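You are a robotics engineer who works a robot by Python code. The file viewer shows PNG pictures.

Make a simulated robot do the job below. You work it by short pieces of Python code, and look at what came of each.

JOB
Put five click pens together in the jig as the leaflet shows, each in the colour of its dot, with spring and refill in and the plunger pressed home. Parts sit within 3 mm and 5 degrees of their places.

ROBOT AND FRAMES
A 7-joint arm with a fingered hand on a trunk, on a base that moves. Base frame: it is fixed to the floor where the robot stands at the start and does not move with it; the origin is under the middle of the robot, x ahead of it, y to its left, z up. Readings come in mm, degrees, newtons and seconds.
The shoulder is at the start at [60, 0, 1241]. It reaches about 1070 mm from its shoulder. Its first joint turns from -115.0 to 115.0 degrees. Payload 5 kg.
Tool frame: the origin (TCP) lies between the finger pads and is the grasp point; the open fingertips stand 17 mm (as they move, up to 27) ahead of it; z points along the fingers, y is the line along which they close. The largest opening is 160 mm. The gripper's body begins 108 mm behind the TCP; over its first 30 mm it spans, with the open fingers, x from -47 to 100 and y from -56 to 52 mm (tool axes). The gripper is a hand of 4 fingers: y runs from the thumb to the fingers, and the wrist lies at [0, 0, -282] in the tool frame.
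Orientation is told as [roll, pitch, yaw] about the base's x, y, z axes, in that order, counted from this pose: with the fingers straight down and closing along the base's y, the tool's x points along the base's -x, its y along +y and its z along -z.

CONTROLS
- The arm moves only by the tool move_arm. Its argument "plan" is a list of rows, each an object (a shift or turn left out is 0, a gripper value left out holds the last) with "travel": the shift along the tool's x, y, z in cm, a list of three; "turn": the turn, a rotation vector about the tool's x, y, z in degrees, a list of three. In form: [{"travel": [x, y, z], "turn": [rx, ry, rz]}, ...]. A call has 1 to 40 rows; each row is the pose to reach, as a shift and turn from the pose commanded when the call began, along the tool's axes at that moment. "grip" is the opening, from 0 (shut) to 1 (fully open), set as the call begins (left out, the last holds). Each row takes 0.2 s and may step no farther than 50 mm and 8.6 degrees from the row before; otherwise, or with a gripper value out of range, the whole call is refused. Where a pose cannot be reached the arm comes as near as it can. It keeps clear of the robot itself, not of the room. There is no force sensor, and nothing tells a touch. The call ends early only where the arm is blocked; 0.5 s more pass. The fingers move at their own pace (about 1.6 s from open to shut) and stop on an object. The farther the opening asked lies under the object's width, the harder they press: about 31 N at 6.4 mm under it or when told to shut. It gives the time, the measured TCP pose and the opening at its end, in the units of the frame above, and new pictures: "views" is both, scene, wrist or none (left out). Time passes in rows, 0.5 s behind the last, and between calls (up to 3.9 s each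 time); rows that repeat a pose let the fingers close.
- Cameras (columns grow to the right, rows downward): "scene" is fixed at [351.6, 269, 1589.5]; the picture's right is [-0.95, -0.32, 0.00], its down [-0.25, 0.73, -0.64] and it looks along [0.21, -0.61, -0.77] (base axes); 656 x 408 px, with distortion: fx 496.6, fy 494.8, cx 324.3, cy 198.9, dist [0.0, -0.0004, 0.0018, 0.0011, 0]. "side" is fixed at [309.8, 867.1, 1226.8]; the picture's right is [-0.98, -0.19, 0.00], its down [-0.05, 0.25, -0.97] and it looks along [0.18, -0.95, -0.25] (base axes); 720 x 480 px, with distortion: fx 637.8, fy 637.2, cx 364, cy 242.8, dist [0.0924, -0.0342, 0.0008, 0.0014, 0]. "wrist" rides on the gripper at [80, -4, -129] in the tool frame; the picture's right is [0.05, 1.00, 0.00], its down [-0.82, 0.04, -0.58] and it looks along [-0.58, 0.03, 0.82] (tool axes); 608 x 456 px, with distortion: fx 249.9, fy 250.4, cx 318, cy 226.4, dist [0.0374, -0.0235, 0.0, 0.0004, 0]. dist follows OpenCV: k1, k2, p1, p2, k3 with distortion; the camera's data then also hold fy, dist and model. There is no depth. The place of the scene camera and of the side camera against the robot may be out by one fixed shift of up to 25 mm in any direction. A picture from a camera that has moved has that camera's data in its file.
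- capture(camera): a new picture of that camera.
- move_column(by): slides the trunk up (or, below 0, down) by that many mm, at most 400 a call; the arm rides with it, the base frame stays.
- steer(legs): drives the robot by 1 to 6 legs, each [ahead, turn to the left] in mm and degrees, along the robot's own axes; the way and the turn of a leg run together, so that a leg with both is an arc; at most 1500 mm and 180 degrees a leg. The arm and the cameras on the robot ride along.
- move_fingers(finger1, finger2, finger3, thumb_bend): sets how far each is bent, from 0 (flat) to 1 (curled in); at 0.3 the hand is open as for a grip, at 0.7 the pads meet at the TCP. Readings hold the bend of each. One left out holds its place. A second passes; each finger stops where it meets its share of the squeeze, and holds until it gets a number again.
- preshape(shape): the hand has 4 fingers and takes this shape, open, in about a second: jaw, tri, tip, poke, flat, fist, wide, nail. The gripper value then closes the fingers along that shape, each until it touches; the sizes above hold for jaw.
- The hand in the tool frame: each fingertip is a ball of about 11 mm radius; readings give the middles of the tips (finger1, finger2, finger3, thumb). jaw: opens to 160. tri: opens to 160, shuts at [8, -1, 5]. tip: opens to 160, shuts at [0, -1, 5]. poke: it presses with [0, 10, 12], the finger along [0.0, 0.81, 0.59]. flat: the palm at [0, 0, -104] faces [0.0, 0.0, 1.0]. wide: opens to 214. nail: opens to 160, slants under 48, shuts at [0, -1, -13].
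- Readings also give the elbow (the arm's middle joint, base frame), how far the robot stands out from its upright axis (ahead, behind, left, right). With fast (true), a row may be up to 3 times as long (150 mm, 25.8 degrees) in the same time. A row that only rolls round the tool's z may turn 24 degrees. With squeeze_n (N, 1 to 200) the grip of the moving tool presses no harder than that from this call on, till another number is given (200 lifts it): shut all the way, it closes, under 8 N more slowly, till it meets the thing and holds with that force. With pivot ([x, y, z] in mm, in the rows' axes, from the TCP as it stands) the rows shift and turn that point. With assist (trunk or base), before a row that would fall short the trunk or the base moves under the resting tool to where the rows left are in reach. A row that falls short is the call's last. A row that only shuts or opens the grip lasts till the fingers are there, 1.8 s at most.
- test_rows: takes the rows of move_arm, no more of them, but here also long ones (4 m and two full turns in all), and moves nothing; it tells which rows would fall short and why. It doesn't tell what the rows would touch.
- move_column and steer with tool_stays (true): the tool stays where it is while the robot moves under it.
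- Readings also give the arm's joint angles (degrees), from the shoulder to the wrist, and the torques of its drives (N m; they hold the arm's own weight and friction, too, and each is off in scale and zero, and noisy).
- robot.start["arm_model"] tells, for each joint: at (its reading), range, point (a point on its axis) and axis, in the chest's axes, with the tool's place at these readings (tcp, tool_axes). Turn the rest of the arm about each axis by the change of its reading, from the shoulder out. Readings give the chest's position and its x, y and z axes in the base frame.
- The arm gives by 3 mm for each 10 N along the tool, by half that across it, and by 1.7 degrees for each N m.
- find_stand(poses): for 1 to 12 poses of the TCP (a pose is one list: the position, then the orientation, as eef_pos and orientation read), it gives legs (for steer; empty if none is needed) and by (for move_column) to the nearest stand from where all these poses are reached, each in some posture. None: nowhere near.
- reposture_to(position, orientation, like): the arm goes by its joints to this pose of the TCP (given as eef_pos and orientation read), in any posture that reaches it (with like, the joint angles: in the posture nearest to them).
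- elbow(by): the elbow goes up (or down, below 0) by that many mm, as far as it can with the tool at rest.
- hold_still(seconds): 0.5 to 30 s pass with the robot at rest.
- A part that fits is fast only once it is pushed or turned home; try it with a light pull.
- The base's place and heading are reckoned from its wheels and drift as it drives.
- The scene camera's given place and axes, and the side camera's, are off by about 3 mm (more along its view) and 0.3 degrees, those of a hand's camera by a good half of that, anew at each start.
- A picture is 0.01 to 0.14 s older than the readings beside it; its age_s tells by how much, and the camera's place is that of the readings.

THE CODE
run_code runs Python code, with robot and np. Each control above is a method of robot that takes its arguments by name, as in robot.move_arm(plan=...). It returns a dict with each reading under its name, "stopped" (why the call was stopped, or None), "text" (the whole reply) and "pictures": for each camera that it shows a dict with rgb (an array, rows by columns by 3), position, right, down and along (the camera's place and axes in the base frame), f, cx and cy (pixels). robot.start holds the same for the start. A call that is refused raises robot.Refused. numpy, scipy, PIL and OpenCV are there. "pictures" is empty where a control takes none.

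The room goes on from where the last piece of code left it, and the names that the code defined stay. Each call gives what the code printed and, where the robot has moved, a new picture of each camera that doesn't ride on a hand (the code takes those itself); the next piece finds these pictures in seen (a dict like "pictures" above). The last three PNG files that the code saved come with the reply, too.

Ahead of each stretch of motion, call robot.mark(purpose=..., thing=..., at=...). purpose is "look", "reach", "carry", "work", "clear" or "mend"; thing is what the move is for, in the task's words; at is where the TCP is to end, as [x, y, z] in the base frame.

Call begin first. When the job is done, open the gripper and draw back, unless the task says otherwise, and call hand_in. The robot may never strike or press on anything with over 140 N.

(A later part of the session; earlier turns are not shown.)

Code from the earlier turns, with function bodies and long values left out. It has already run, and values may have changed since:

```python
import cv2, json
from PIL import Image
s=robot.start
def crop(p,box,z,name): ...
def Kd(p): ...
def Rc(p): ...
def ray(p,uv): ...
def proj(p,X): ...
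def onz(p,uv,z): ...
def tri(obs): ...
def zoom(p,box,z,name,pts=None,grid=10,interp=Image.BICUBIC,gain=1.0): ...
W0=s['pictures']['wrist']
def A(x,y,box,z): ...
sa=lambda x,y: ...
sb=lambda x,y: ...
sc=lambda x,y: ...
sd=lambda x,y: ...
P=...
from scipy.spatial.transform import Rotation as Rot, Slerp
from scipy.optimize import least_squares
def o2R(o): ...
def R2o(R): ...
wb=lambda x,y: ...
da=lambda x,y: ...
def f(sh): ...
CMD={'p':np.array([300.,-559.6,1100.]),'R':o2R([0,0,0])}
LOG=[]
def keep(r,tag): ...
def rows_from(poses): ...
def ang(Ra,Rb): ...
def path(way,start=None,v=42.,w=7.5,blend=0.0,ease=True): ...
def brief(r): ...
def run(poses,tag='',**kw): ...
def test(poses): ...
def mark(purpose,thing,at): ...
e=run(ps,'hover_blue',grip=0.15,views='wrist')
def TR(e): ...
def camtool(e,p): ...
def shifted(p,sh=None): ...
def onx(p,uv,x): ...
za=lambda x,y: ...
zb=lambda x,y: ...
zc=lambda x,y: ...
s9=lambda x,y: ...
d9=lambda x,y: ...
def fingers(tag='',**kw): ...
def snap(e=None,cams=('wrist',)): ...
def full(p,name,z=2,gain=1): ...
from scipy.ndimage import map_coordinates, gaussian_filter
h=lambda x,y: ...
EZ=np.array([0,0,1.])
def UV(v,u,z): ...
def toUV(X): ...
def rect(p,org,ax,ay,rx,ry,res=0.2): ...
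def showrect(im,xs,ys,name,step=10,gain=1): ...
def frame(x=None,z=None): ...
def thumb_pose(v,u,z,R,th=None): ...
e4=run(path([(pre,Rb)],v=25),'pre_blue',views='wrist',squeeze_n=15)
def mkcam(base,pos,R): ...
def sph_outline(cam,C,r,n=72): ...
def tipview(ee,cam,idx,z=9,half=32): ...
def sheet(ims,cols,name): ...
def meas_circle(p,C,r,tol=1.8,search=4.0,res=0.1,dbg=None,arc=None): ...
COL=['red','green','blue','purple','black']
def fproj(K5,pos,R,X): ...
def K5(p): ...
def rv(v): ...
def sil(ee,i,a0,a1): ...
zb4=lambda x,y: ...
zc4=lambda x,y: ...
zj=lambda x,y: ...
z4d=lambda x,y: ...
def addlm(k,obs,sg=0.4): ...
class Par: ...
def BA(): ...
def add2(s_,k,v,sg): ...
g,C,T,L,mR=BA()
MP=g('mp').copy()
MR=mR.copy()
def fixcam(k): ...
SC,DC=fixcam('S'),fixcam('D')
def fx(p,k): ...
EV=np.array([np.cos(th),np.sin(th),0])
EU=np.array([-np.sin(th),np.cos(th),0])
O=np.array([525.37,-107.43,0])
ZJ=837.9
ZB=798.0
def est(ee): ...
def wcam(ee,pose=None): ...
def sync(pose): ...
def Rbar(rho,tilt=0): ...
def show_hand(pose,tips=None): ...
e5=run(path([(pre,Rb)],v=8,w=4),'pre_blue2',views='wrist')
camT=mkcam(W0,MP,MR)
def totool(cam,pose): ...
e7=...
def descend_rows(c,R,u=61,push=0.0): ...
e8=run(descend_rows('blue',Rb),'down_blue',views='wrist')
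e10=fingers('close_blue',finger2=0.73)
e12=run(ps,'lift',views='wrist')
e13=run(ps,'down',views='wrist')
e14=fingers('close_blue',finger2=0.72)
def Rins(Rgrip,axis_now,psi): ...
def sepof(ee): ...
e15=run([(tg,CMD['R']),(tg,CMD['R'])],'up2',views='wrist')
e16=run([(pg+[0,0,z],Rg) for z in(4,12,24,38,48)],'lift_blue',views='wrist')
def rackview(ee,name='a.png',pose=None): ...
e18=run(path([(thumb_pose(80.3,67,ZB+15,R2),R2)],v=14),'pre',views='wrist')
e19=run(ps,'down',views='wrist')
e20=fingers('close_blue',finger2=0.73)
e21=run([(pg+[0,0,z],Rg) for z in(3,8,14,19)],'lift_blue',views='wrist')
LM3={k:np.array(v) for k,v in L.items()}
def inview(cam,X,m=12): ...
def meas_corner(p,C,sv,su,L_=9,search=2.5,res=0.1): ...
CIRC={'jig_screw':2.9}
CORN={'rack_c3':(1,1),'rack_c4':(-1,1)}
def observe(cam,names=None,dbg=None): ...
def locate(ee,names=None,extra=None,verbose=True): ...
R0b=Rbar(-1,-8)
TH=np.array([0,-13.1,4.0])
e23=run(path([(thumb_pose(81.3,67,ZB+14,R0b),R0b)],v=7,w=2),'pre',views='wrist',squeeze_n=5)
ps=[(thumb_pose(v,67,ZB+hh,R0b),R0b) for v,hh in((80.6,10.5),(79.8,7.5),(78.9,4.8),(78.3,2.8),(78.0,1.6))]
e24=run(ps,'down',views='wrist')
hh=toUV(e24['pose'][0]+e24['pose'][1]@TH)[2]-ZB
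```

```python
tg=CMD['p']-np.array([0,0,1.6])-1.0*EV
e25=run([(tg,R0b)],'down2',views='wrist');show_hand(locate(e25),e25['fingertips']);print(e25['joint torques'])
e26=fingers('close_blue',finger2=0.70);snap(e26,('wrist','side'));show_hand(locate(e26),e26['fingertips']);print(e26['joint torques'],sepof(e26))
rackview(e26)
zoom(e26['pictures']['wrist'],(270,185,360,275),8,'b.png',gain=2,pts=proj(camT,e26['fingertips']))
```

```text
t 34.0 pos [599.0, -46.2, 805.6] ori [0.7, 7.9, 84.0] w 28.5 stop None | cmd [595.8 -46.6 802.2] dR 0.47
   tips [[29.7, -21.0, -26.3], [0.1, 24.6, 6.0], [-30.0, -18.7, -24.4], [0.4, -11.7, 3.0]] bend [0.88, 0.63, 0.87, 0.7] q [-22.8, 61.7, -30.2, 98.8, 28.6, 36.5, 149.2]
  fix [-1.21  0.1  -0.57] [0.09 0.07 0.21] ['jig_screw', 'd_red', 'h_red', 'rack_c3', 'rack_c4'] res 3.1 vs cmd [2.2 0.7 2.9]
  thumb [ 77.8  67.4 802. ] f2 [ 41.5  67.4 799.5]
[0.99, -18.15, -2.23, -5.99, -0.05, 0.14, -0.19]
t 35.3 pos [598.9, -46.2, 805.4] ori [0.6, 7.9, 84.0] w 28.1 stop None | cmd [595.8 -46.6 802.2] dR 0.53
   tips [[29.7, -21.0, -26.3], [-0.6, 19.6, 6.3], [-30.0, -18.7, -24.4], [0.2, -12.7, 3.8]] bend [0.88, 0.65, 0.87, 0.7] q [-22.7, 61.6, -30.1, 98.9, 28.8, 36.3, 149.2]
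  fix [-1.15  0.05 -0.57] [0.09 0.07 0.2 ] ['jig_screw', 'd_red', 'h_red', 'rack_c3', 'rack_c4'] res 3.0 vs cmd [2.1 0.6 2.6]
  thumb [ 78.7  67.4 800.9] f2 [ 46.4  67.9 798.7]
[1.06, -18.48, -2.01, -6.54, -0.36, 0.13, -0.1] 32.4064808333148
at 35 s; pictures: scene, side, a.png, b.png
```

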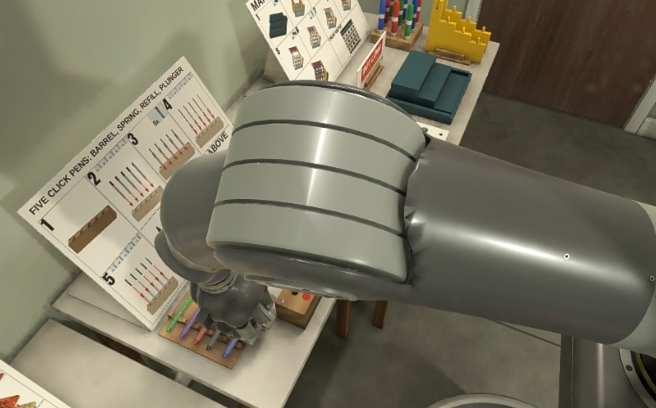

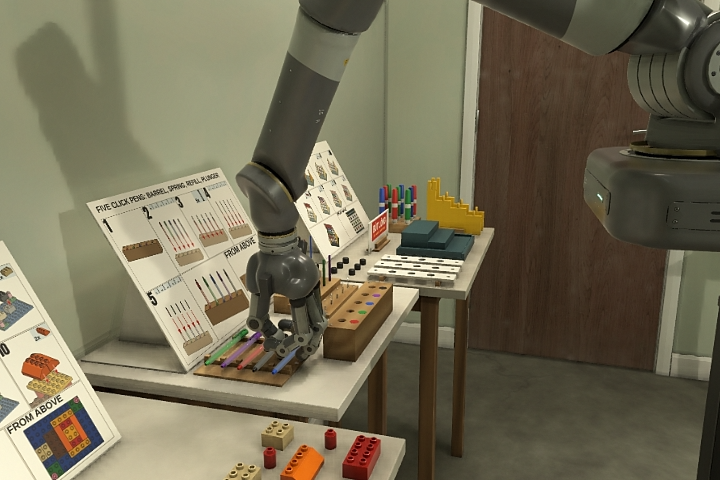

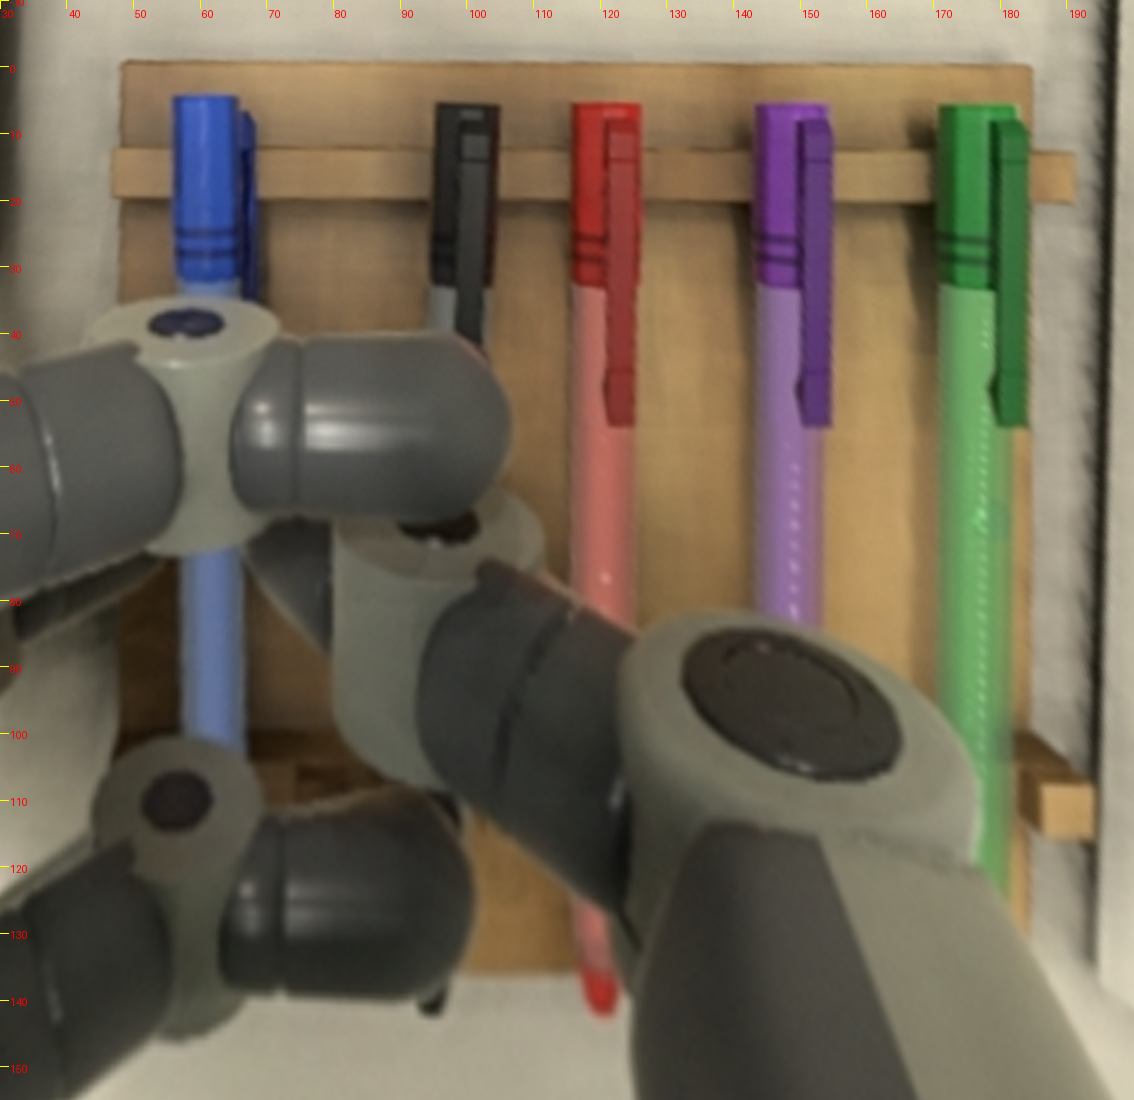

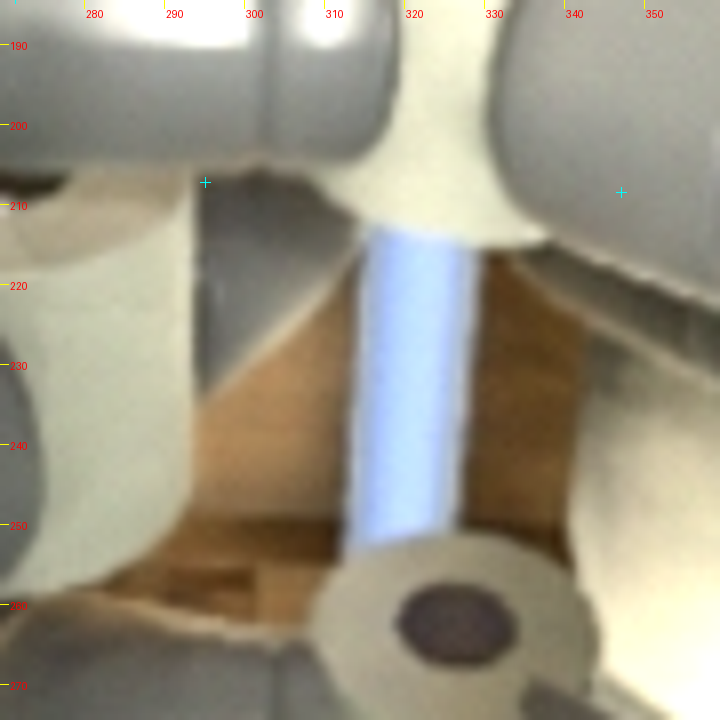

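```python
tg=CMD['p']+np.array([0,0,2.3])+1.6*EV
e27=run([(tg,R0b),(tg,R0b)],'unload',views='wrist');show_hand(locate(e27),e27['fingertips']);print(e27['joint torques'],sepof(e27))
zoom(e27['pictures']['wrist'],(270,185,360,275),8,'b.png',gain=2,pts=proj(camT,e27['fingertips']))
```

```text
t 36.4 pos [597.9, -45.5, 805.5] ori [0.9, 7.9, 84.0] w 28.3 stop None | cmd [597.4 -46.8 804.5] dR 0.40
   tips [[29.7, -21.0, -26.3], [-0.2, 17.7, 8.5], [-30.0, -18.7, -24.4], [0.2, -12.7, 3.8]] bend [0.88, 0.66, 0.87, 0.7] q [-22.8, 61.8, -30.4, 98.6, 28.4, 37.0, 149.2]
  fix [-0.01 -0.57 -0.08] [0.06 0.09 0.23] ['jig_screw', 'd_red', 'h_red', 'rack_c3', 'rack_c4'] res 3.4 vs cmd [0.5 0.6 1. ]
  thumb [ 78.7  67.4 801.5] f2 [ 48.3  67.2 797.3]
[-0.53, -20.08, -2.79, -8.49, 0.17, -0.29, 0.1] 30.76377740135304
at 36 s; pictures: scene, side, b.png
```

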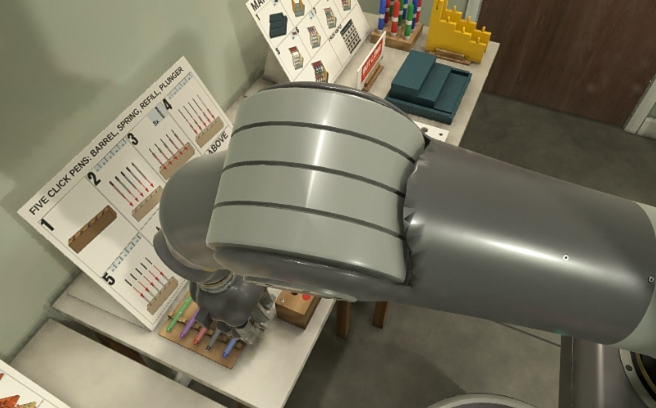

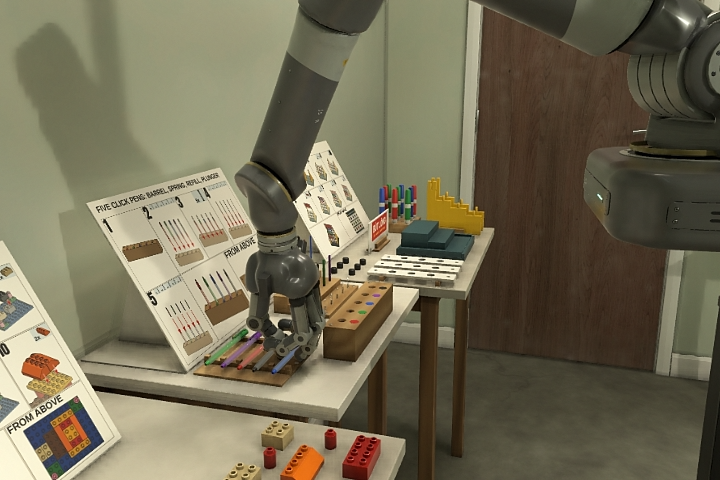

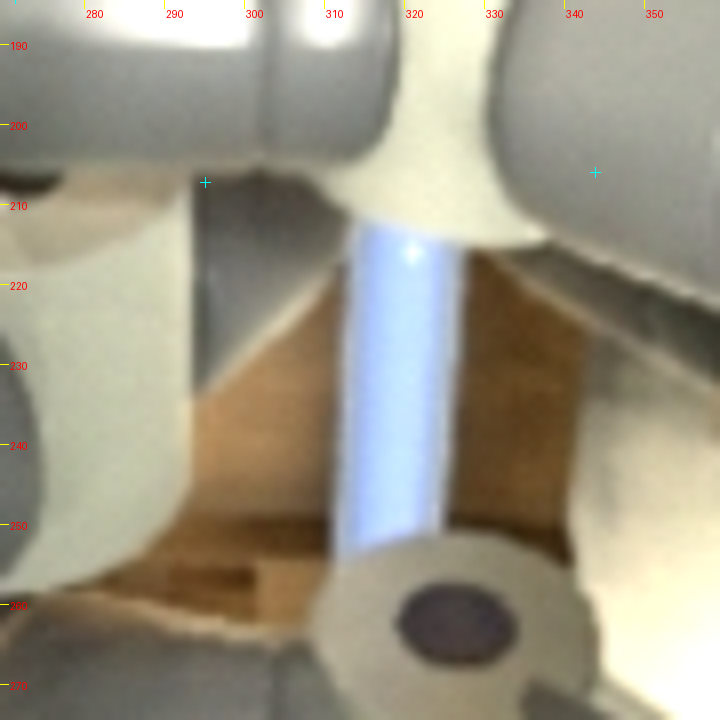

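```python
Rg=CMD['R'].copy();pg=CMD['p'].copy()
mark('carry','blue barrel',UV(0,-92,ZJ+55))
e28=run([(pg+[0,0,z],Rg) for z in(4,10,17,22)],'lift_blue',views='wrist');print(sepof(e28))
snap(e28,('side','scene'))
full(e28['pictures']['wrist'],'a.png')
zoom(e28['pictures']['side'],(240,280,345,380),11,'b.png',gain=1.5,interp=Image.LANCZOS)
```

```text
t 37.7 pos [597.9, -46.3, 827.0] ori [0.9, 7.9, 84.0] w 28.4 stop None | cmd [597.4 -46.8 826.5] dR 0.40
   tips [[29.7, -21.0, -26.3], [-0.2, 17.7, 8.5], [-30.0, -18.7, -24.4], [-0.1, -12.9, 4.2]] bend [0.88, 0.66, 0.87, 0.7] q [-23.9, 59.3, -31.8, 99.8, 27.1, 38.7, 149.0]
30.900809050897035
at 38 s; pictures: scene, side, a.png, b.png
```

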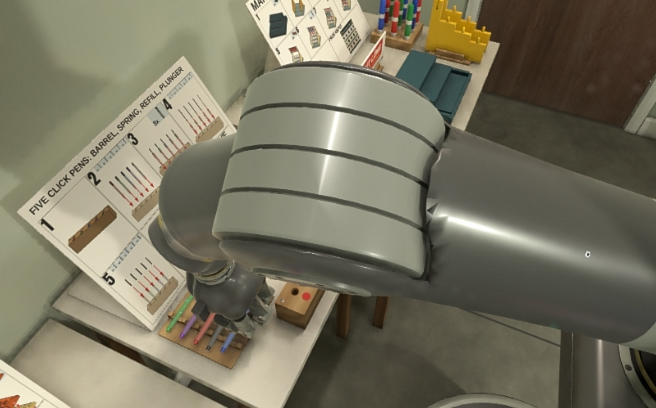

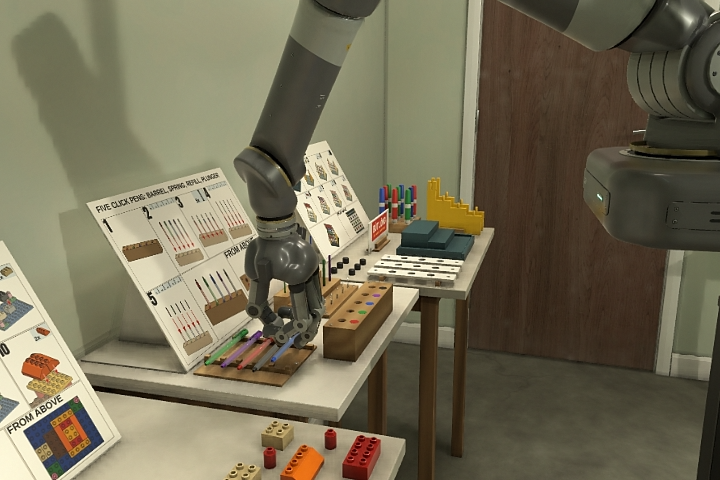

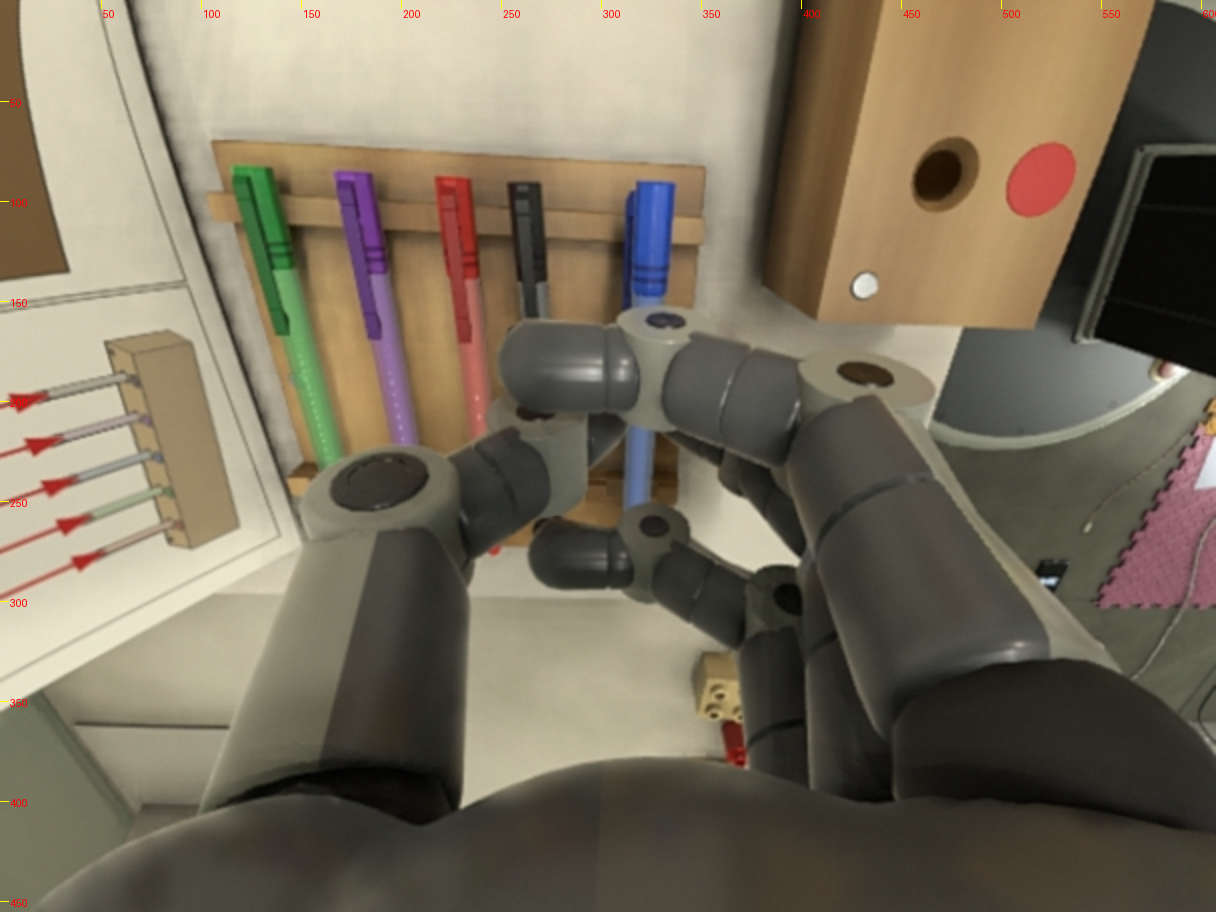

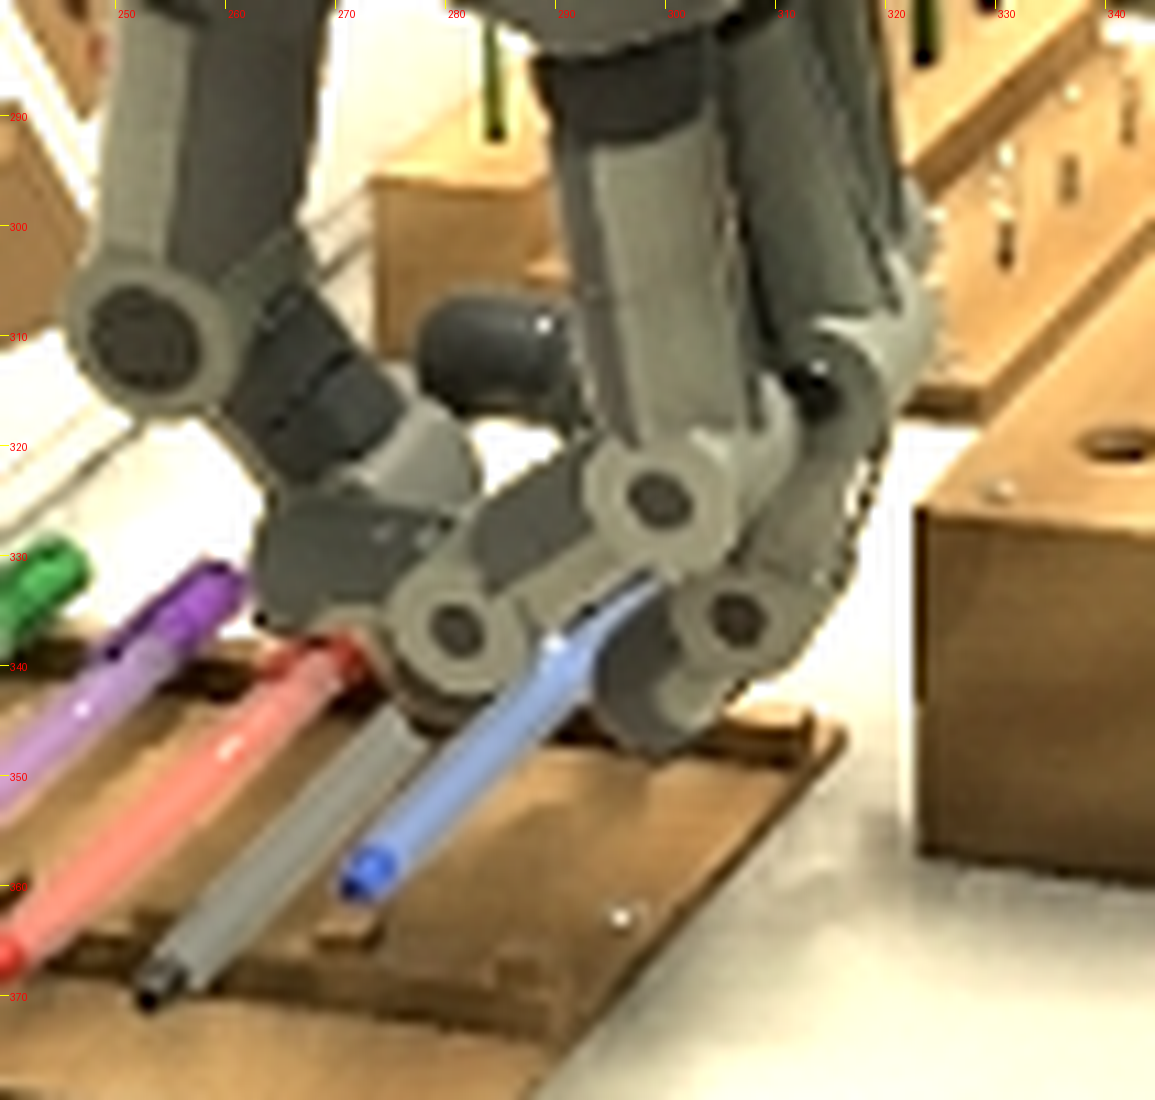

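```python
r=robot.hold_still(seconds=2.0);e29=keep(r,'creep');brief(r);snap(e29,('wrist','side'))
ims=[]
for ee in(e27,e28,e29):
    zoom(ee['pictures']['wrist'],(295,80,350,265),7,'t.png',gain=1.3);ims.append(Image.open('t.png').copy())
sheet(ims,3,'a.png')
def shift(a,b,box):
    A_=cv2.cvtColor(a[box[1]:box[3],box[0]:box[2]],cv2.COLOR_RGB2GRAY).astype(np.float32);B_=cv2.cvtColor(b[box[1]:box[3],box[0]:box[2]],cv2.COLOR_RGB2GRAY).astype(np.float32)
    cc,Wm=cv2.findTransformECC(A_,B_,np.eye(2,3,dtype=np.float32),cv2.MOTION_TRANSLATION,(3,100,1e-5),None,1);return np.round(Wm[:,2],2),round(cc,3)
for a,b in((e27,e28),(e28,e29)):
    print(shift(a['pictures']['wrist']['rgb'],b['pictures']['wrist']['rgb'],(318,128,333,152)))
print(shift(e28['pictures']['side']['rgb'],e29['pictures']['side']['rgb'],(269,354,279,363)),shift(e28['pictures']['side']['rgb'],e29['pictures']['side']['rgb'],(294,320,306,330)))
```

```text
t 39.7 pos [597.9, -46.2, 827.0] ori [0.9, 7.9, 84.0] w 28.4 stop None | cmd [597.4 -46.8 826.5] dR 0.40
   tips [[29.7, -21.0, -26.3], [-0.2, 17.7, 8.5], [-30.0, -18.7, -24.4], [-0.1, -12.9, 4.2]] bend [0.88, 0.66, 0.87, 0.7] q [-23.9, 59.4, -31.8, 99.8, 27.1, 38.8, 149.0]
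(array([-0.7 ,  0.05], dtype=float32), 0.98)
(array([-0.01, -0.02], dtype=float32), 0.998)
(array([0.05, 0.01], dtype=float32), 0.963) (array([-0.09, -0.03], dtype=float32), 0.99)
at 40 s; pictures: scene, side, t.png, a.png
```

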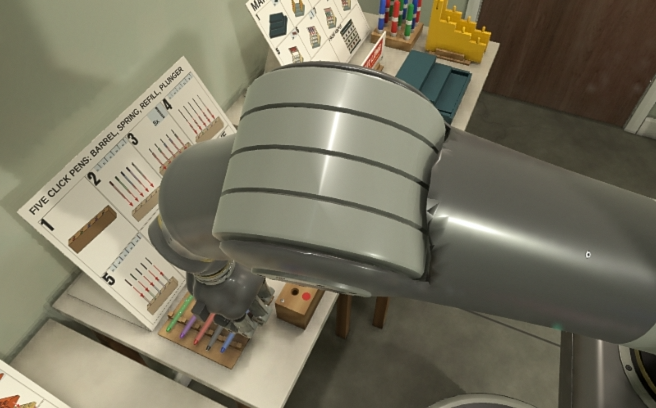

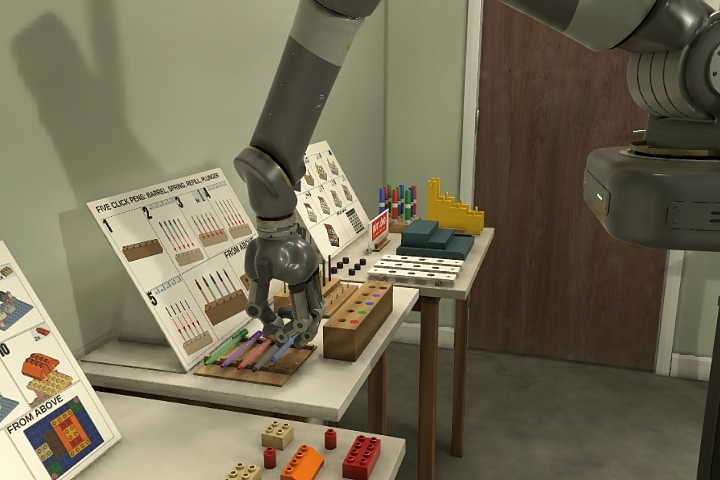

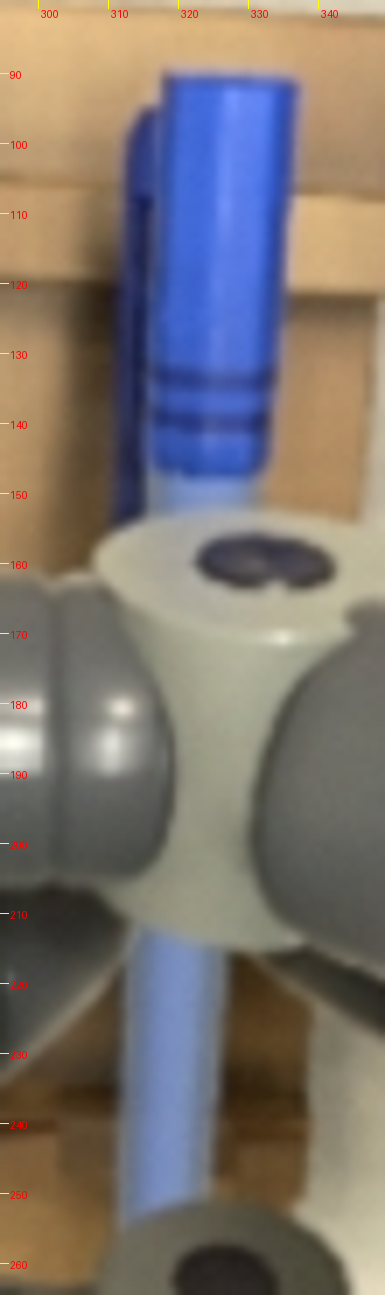

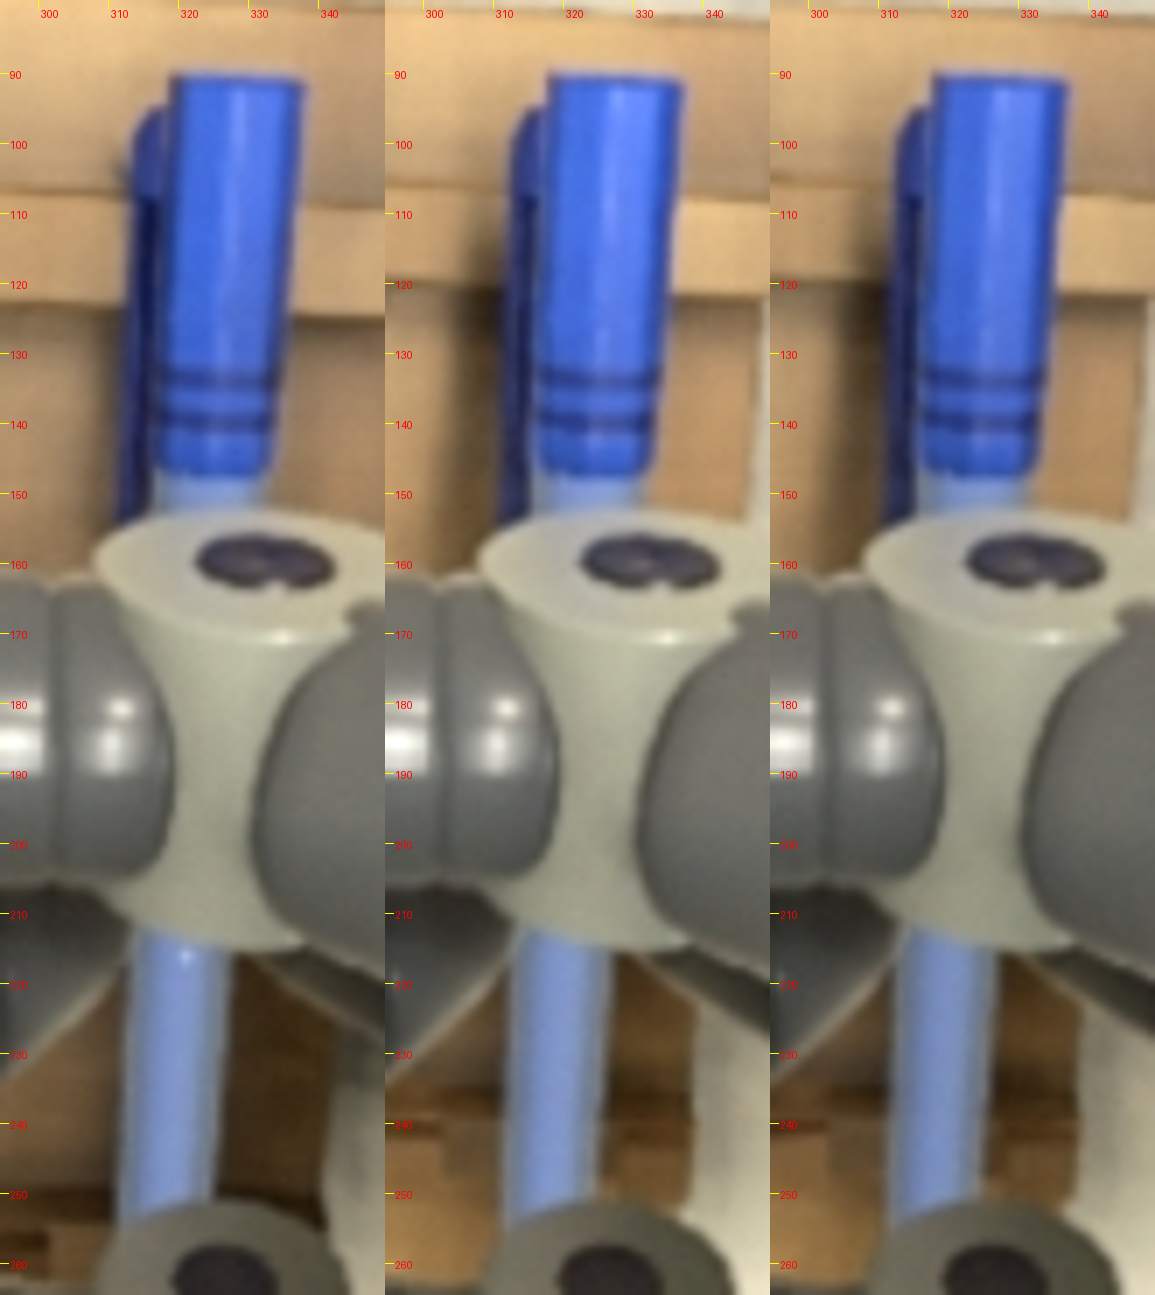

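```python
# ---- collision model (table frame v,u,z) ----
for k in('st_c','st_c2','leaf_bl','leaf_tl','leaf_tr','s1','s5'):
    X,_=tri([(SC,P[k][0]),(DC,P[k][1])]);LM3[k]=X;print(k,np.round(toUV(X),1))
print('table edge',np.round(toUV(onz(SC,(391,181),782))),np.round(toUV(onz(DC,(338,412),782))))
def seg(a,b,r,n=None):
    a,b=np.array(a,float),np.array(b,float);n=n or max(2,int(np.linalg.norm(b-a)/5)+1)
    return [np.r_[a+(b-a)*t,r] for t in np.linspace(0,1,n)]
def ik_f(tip):   # finger: DIP flex = 0.7 * PIP flex
    def fk(q):
        a=np.radians(np.cumsum([q[0],q[1],0.7*q[1]]));P_=[np.array([35.,-109])]
        for l,t in zip((61,41,26.5),a):P_.append(P_[-1]+l*np.array([-np.sin(t),np.cos(t)]))
        return P_,a[-1]
    return fk(least_squares(lambda q:fk(q)[0][-1]-tip,[-15,35]).x)
def ik_t(tip,dip=-9):
    def fk(q):
        a=np.radians(np.cumsum([q[0],q[1],dip]));P_=[np.array([-37.,-109])]
        for l,t in zip((62,41,25),a):P_.append(P_[-1]+l*np.array([np.sin(t),np.cos(t)]))
        return P_,a[-1]
    return fk(least_squares(lambda q:fk(q)[0][-1]-tip,[-18,50]).x)
def hand_model(tips):
    S={}
    for i,x in enumerate((30,0,-30)):
        J,a=ik_f(np.array(tips[i][1:]));J=[np.r_[x,j] for j in J];n=a-np.radians(53)
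        S['f%d'%(i+1)]=seg(J[0],J[1],12.5)+seg(J[1],J[2],11.5)+seg(J[2],J[3],11)+[np.r_[J[3]+12.2*np.array([0,-np.sin(n),np.cos(n)]),2.2]]+seg(J[1]-[6,0,0],J[1]+[6,0,0],9.5)
    J,a=ik_t(np.array(tips[3][1:]));J=[np.r_[0,j] for j in J];n=a-np.radians(53)
    S['th']=seg(J[0],J[1],15)+seg(J[1],J[2],13.5)+seg(J[2],J[3],13)+[np.r_[J[3]+15.5*np.array([0,np.sin(n),np.cos(n)]),2.5]]
    S['palm']=[np.array([x,y,z,25.]) for x in(-26,0,26) for y in(-32,0,32) for z in(-127,-145)]+seg([-53,-25,-125],[-53,-25,-145],14)+seg([0,0,-167],[0,0,-230],34)+seg([0,0,-240],[0,0,-290],48)
    S['cam']=seg([86,-10,-127],[86,4,-127],19)+seg([50,-4,-131],[80,-4,-131],8)+seg([45,-4,-152],[90,-4,-152],4)
    return {k:np.array(v) for k,v in S.items()}
def sd_box(Q,lo,hi):
    d=np.maximum(np.array(lo)-Q,Q-np.array(hi));return np.linalg.norm(np.maximum(d,0),axis=1)+np.minimum(d.max(1),0)
def sd_rod(Q,v,u,z0,z1,r):
    dr=np.hypot(Q[:,0]-v,Q[:,1]-u)-r;dz=np.maximum(z0-Q[:,2],Q[:,2]-z1);return np.hypot(np.maximum(dr,0),np.maximum(dz,0))+np.minimum(np.maximum(dr,dz),0)
BOX={'table':([-58,-400,750],[420,190,782]),'jig':([-34.5,-217,782],[22,33,838]),'rack':([46,-2,782],[196,148,784.2]),'rail':([46,11,782],[196,20,793.4]),'teeth':([46,106,782],[196,115,799.5]),
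 'st1':([72,-332,782],[190,-131,788.5]),'st2':([112,-332,782],[190,-131,801]),'st3':([160,-332,782],[190,-131,816.5])}
RODS={}
US=[-159.6-36*i for i in range(5)]
PLC=['blue','red','black','green','purple'];RFC=['green','purple','black','red','blue']
for i,u in enumerate(US):
    RODS['s%d'%i]=(89.5,u,788,814,2.5);RODS['p_'+PLC[i]]=(132,u,801,860,3);RODS['r_'+RFC[i]]=(175,u,816,901,1.6)
HU={c:-46.*i for i,c in enumerate(COL)}
def clearance(poses,model,skip=(),sub=3,start=None):
    best={};prev=start or (CMD['p'],CMD['R'])
    M=np.array([EV,EU,EZ])
    for n,(p,R) in enumerate(poses):
        sl=Slerp([0,1],Rot.from_matrix([prev[1],R]))
        for t in np.linspace(0,1,sub+1)[1:]:
            pp=prev[0]+(p-prev[0])*t;RR=sl([t]).as_matrix()[0]
            for k,S in model.items():
                Q=((S[:,:3]@RR.T+pp)-O)@M.T
                D={b:sd_box(Q,*B) for b,B in BOX.items()};D.update({b:sd_rod(Q,*B) for b,B in RODS.items()})
                dl=-((Q[:,0]-211)*0.866-(Q[:,2]-782)*0.5);ex=np.maximum(np.maximum(Q[:,1]-146,-278-Q[:,1]),Q[:,2]-1050)
                D['leaflet']=np.where(ex>0,np.hypot(ex,dl),dl)
                for b,d in D.items():
                    if b in skip or (k,b) in skip:continue
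                    m=float((d-S[:,3]).min())
                    if (k,b) not in best or m<best[(k,b)][0]:best[(k,b)]=(round(m,1),n)
        prev=(p,R)
    out=sorted(best.items(),key=lambda q:q[1][0])[:6];print('  clear:',[(k+'-'+b,)+v for (k,b),v in out]);return out[0][1][0]
# ---- barrel in hand ----
def centre_line(rgb,rows,u0,half=16,dark=False):
    img=gaussian_filter(rgb.astype(float),(0.8,0.4,0));out=[]
    for v in rows:
        uc=u0(v);t=np.arange(uc-half,uc+half,0.05);val=np.stack([map_coordinates(img[...,j],[np.full_like(t,v),t],order=3) for j in range(3)],1)
        g_=np.linalg.norm(np.gradient(val,axis=0),axis=1);l=t[(g_*(t<uc-2)).argmax()];r_=t[(g_*(t>uc+2)).argmax()];out.append((v,(l+r_)/2,r_-l))
    return np.array(out)
cl=np.r_[centre_line(e29['pictures']['wrist']['rgb'],[92,93],lambda v:327,12),centre_line(e29['pictures']['wrist']['rgb'],[226,232,238,244,250],lambda v:319-(v-226)*.06,10)];print(np.round(cl,1))
t27,R27=e27['pose'];c27=wcam(e27)
pts=np.array([R27.T@(onz(c27,(u,v),ZB)-t27) for v,u,w_ in cl]);c0=pts.mean(0);d=np.linalg.svd(pts-c0)[2][0];d*=-np.sign(d[0])
top=R27.T@(onz(c27,(327.3,90.0),ZB)-t27);top=c0+((top-c0)@d)*d
HB={'top':top,'dir':d,'tip':top+138*d};print({k:np.round(v,3) for k,v in HB.items()})
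p29=locate(e29);print(proj(DC,p29[0]+p29[1]@HB['tip']),A(352,888,(240,280),11))
def Rup(a,psi):
    zt=np.array([0,0,1.])-a[2]*a;zt/=np.linalg.norm(zt);d=np.cos(np.radians(psi))*EV+np.sin(np.radians(psi))*EU
    return np.array([-EZ,d,np.cross(-EZ,d)]).T@np.array([a,zt,np.cross(a,zt)])
def tip_pose(tip,R,v,u,z): return UV(v,u,z)-R@tip
Ri=Rup(HB['dir'],0);pi_=tip_pose(HB['tip'],Ri,0,HU['blue'],ZJ+12)
def mid(Ra,Rb_,t): return Slerp([0,1],Rot.from_matrix([Ra,Rb_]))([t]).as_matrix()[0]
ps=path([(UV(62,55,868),mid(CMD['R'],Ri,0.08)),(UV(35,-10,925),mid(CMD['R'],Ri,0.5)),(UV(3,-80,936),mid(CMD['R'],Ri,0.92)),(pi_,Ri)]);print(len(ps),toUV(pi_))
M=hand_model(e29['fingertips']);M['barrel']=np.array(seg(HB['top'],HB['tip']-4*d,4.7))
clearance(ps,M);test(ps);
```

```text
st_c [  71.6 -136.5  788.1]
st_c2 [ 188.1 -136.8  815.9]
leaf_bl [208.  146.4 783.8]
leaf_tl [ 358.3  149.2 1045.4]
leaf_tr [ 364.9 -268.  1045. ]
s1 [  88.8 -160.1  789. ]
s5 [  87.3 -300.3  790.7]
table edge [ -54. -362.  782.] [-60. 195. 782.]
[[ 92.  327.3  19.5]
 [ 93.  327.3  19.4]
 [226.  319.3  14. ]
 [232.  318.9  14.1]
 [238.  318.5  14. ]
 [244.  318.   13.5]
 [250.  318.   13.3]]
{'top': array([62.548,  2.835, 16.124]), 'dir': array([-0.991,  0.   , -0.135]), 'tip': array([-74.183,   2.855,  -2.545])}
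  fix [-0.08 -0.37  0.04] [0.04 0.04 0.19] ['jig_screw', 'd_red', 'h_red', 'rack_c3', 'rack_c4'] res 3.1 vs cmd [1.  0.5 1. ]
[271.42140744 359.9620004 ] (271.5, 360.22727272727275)
18 [ -7.51393068 -89.15596169 923.74625439]
  clear: [('barrel-jig', 11.2, 17), ('barrel-teeth', 19.1, 0), ('f2-jig', 21.2, 1), ('f2-rack', 25.0, 0), ('th-rack', 26.4, 0), ('barrel-rail', 26.7, 0)]
would fall short: row 16 (row 16: joint 6, 7 at its end (1 is at the shoulder); short by 9.0 mm and 6.0 degrees; another posture of the arm reaches the last pose; with assist the robot looks for a place from which the rows are in reach)
at 40 s; pictures: scene, side
```

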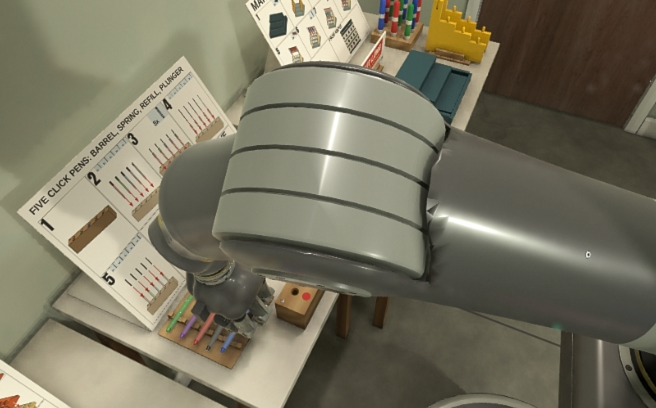

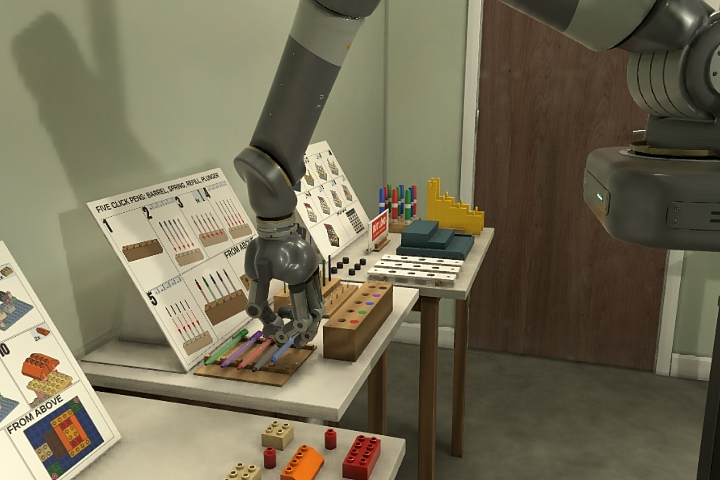

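```python
AM=s['arm_model'];AX=np.array(AM['axis']);AX/=np.linalg.norm(AX,axis=1)[:,None];PT=np.array(AM['point']);Q0=np.array(AM['at']);RNG=np.array(AM['range'])
CH=np.array([0.4,0.7,1241.4])
def FK(q,ch=None):
    R=np.eye(3);t=np.zeros(3);js=[]
    for i in range(7):
        js.append((R@PT[i]+t+(CH if ch is None else ch),R@AX[i]))
        Ri=rv(AX[i]*(q[i]-Q0[i]));t=R@(PT[i]-Ri@PT[i])+t;R=R@Ri
    return R@np.array(AM['tcp'])+t+(CH if ch is None else ch),R@np.array(AM['tool_axes']).T,js
for ee in(e,e29):
    p_,R_,js=FK(ee['joint angles']);print(np.round(p_-ee['eef_pos'],1),round(ang(R_,o2R(ee['orientation'])),2),np.round(js[3][0]),ee['elbow'])
def IK(p,R,q,ch=None,it=40,fix=None):
    q=np.array(q,float)
    for _ in range(it):
        p_,R_,js=FK(q,ch);er=np.r_[(p-p_)/300,Rot.from_matrix(R@R_.T).as_rotvec()]
        if np.abs(er).max()<2e-4:return q,True
        J=np.array([np.r_[np.cross(a,p_-o)/300,a] for o,a in js]).T
        if fix is not None:J[:,fix]=0
        dq=np.degrees(J.T@np.linalg.solve(J@J.T+1e-4*np.eye(6),er));q+=dq*min(1,15/np.abs(dq).max())
    return q,False
q=np.array(e29['joint angles'])
for n,(p_,R_) in enumerate(ps):
    q,ok=IK(p_,R_,q);print(n,ok,np.round(q),np.round(FK(q)[2][3][0]))
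qe=q.copy()
for j3 in range(-100,101,20):
    qq=qe.copy();good=True
    for x in np.linspace(qe[2],j3,8):
        qq[2]=x;qq,good=IK(*ps[-1],qq,fix=2)
    print(j3,good,np.round(qq),np.round(FK(qq)[2][3][0]))
for psi in(0,8,16,30):
    Ri=Rup(HB['dir'],psi);pi_=tip_pose(HB['tip'],Ri,0,HU['blue'],ZJ+12)
    pp=path([(UV(62,55,868),mid(CMD['R'],Ri,0.08)),(UV(35,-10,925),mid(CMD['R'],Ri,0.5)),(UV(3,-80,936),mid(CMD['R'],Ri,0.92)),(pi_,Ri),(pi_-[0,0,36],Ri)]);print(psi,len(pp));test(pp)
```

```text
[ 0.3  1.3 -0.8] 0.04 [ 353.   46. 1494.] [351.9, 43.8, 1495.8]
[0.5 1.1 0.9] 0.13 [ 389.  124. 1409.] [389.6, 124.7, 1410.3]
0 True [-26.  57. -33. 103.  27.  35. 149.] [ 379.  131. 1423.]
1 True [-30.  54. -36. 109.  27.  28. 149.] [ 357.  147. 1446.]
2 True [-33.  52. -37. 114.  29.  18. 150.] [ 345.  160. 1454.]
3 True [-36.  51. -38. 119.  30.   8. 151.] [ 334.  170. 1459.]
4 True [-38.  51. -38. 124.  32.  -2. 152.] [ 326.  179. 1462.]
5 True [-40.  51. -38. 128.  34. -13. 154.] [ 322.  187. 1461.]
6 True [-41.  52. -38. 132.  36. -24. 157.] [ 320.  195. 1456.]
7 True [-42.  54. -37. 135.  37. -35. 160.] [ 322.  204. 1444.]
8 True [-43.  57. -37. 138.  40. -47. 165.] [ 327.  215. 1426.]
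9 True [-43.  62. -37. 140.  44. -59. 170.] [ 338.  227. 1393.]
10 True [-43.  69. -37. 141.  49. -71. 176.] [ 349.  238. 1351.]
11 True [-43.  76. -36. 142.  55. -83. 182.] [ 357.  244. 1303.]
12 True [-43.  84. -36. 141.  63. -94. 188.] [ 362.  246. 1250.]
13 True [ -42.   92.  -36.  139.   72. -104.  195.] [ 361.  243. 1195.]
14 True [ -42.  100.  -37.  136.   82. -113.  201.] [ 353.  236. 1140.]
15 True [ -43.  109.  -38.  133.   91. -119.  207.] [ 338.  225. 1087.]
16 True [ -44.  118.  -38.  128.  101. -123.  210.] [ 315.  210. 1035.]
17 True [ -44.  122.  -39.  125.  106. -124.  211.] [ 301.  201. 1011.]
-100 False [ -48.  195. -100.  137.   92.  -26.  202.] [ 27. -95. 866.]
-80 False [-48. 160. -80. 135.  95. -65. 201.] [171.  67. 875.]
-60 False [-48. 137. -60. 129.  97. -94. 203.] [254. 166. 947.]
-40 False [ -48.  125.  -40.  125.  104. -117.  208.] [282. 205. 995.]
-20 True [-102.  148.  -20.  125.  104.  -65.  198.] [ 36. 176. 895.]
0 True [-135.  151.    0.  125.  107.  -45.  191.] [-50. 110. 885.]
20 True [-169.  148.   20.  125.  117.  -26.  179.] [-115.   22.  895.]
40 False [-218.  129.   40.  125.  258.  -22.   51.] [-148. -192.  976.]
60 False [-222.  137.   60.  129.  272.   -9.   24.] [-103. -192.  946.]
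80 False [-215.  166.   80.  134.  257.   29.   14.] [ 12. -81. 864.]
100 False [-205.  209.  100.  135.  240.   90.   13.] [239.  41. 898.]
0 18
every row is in reach
8 19
every row is in reach
16 20
every row is in reach
30 21
every row is in reach
at 40 s; pictures: scene, side
```

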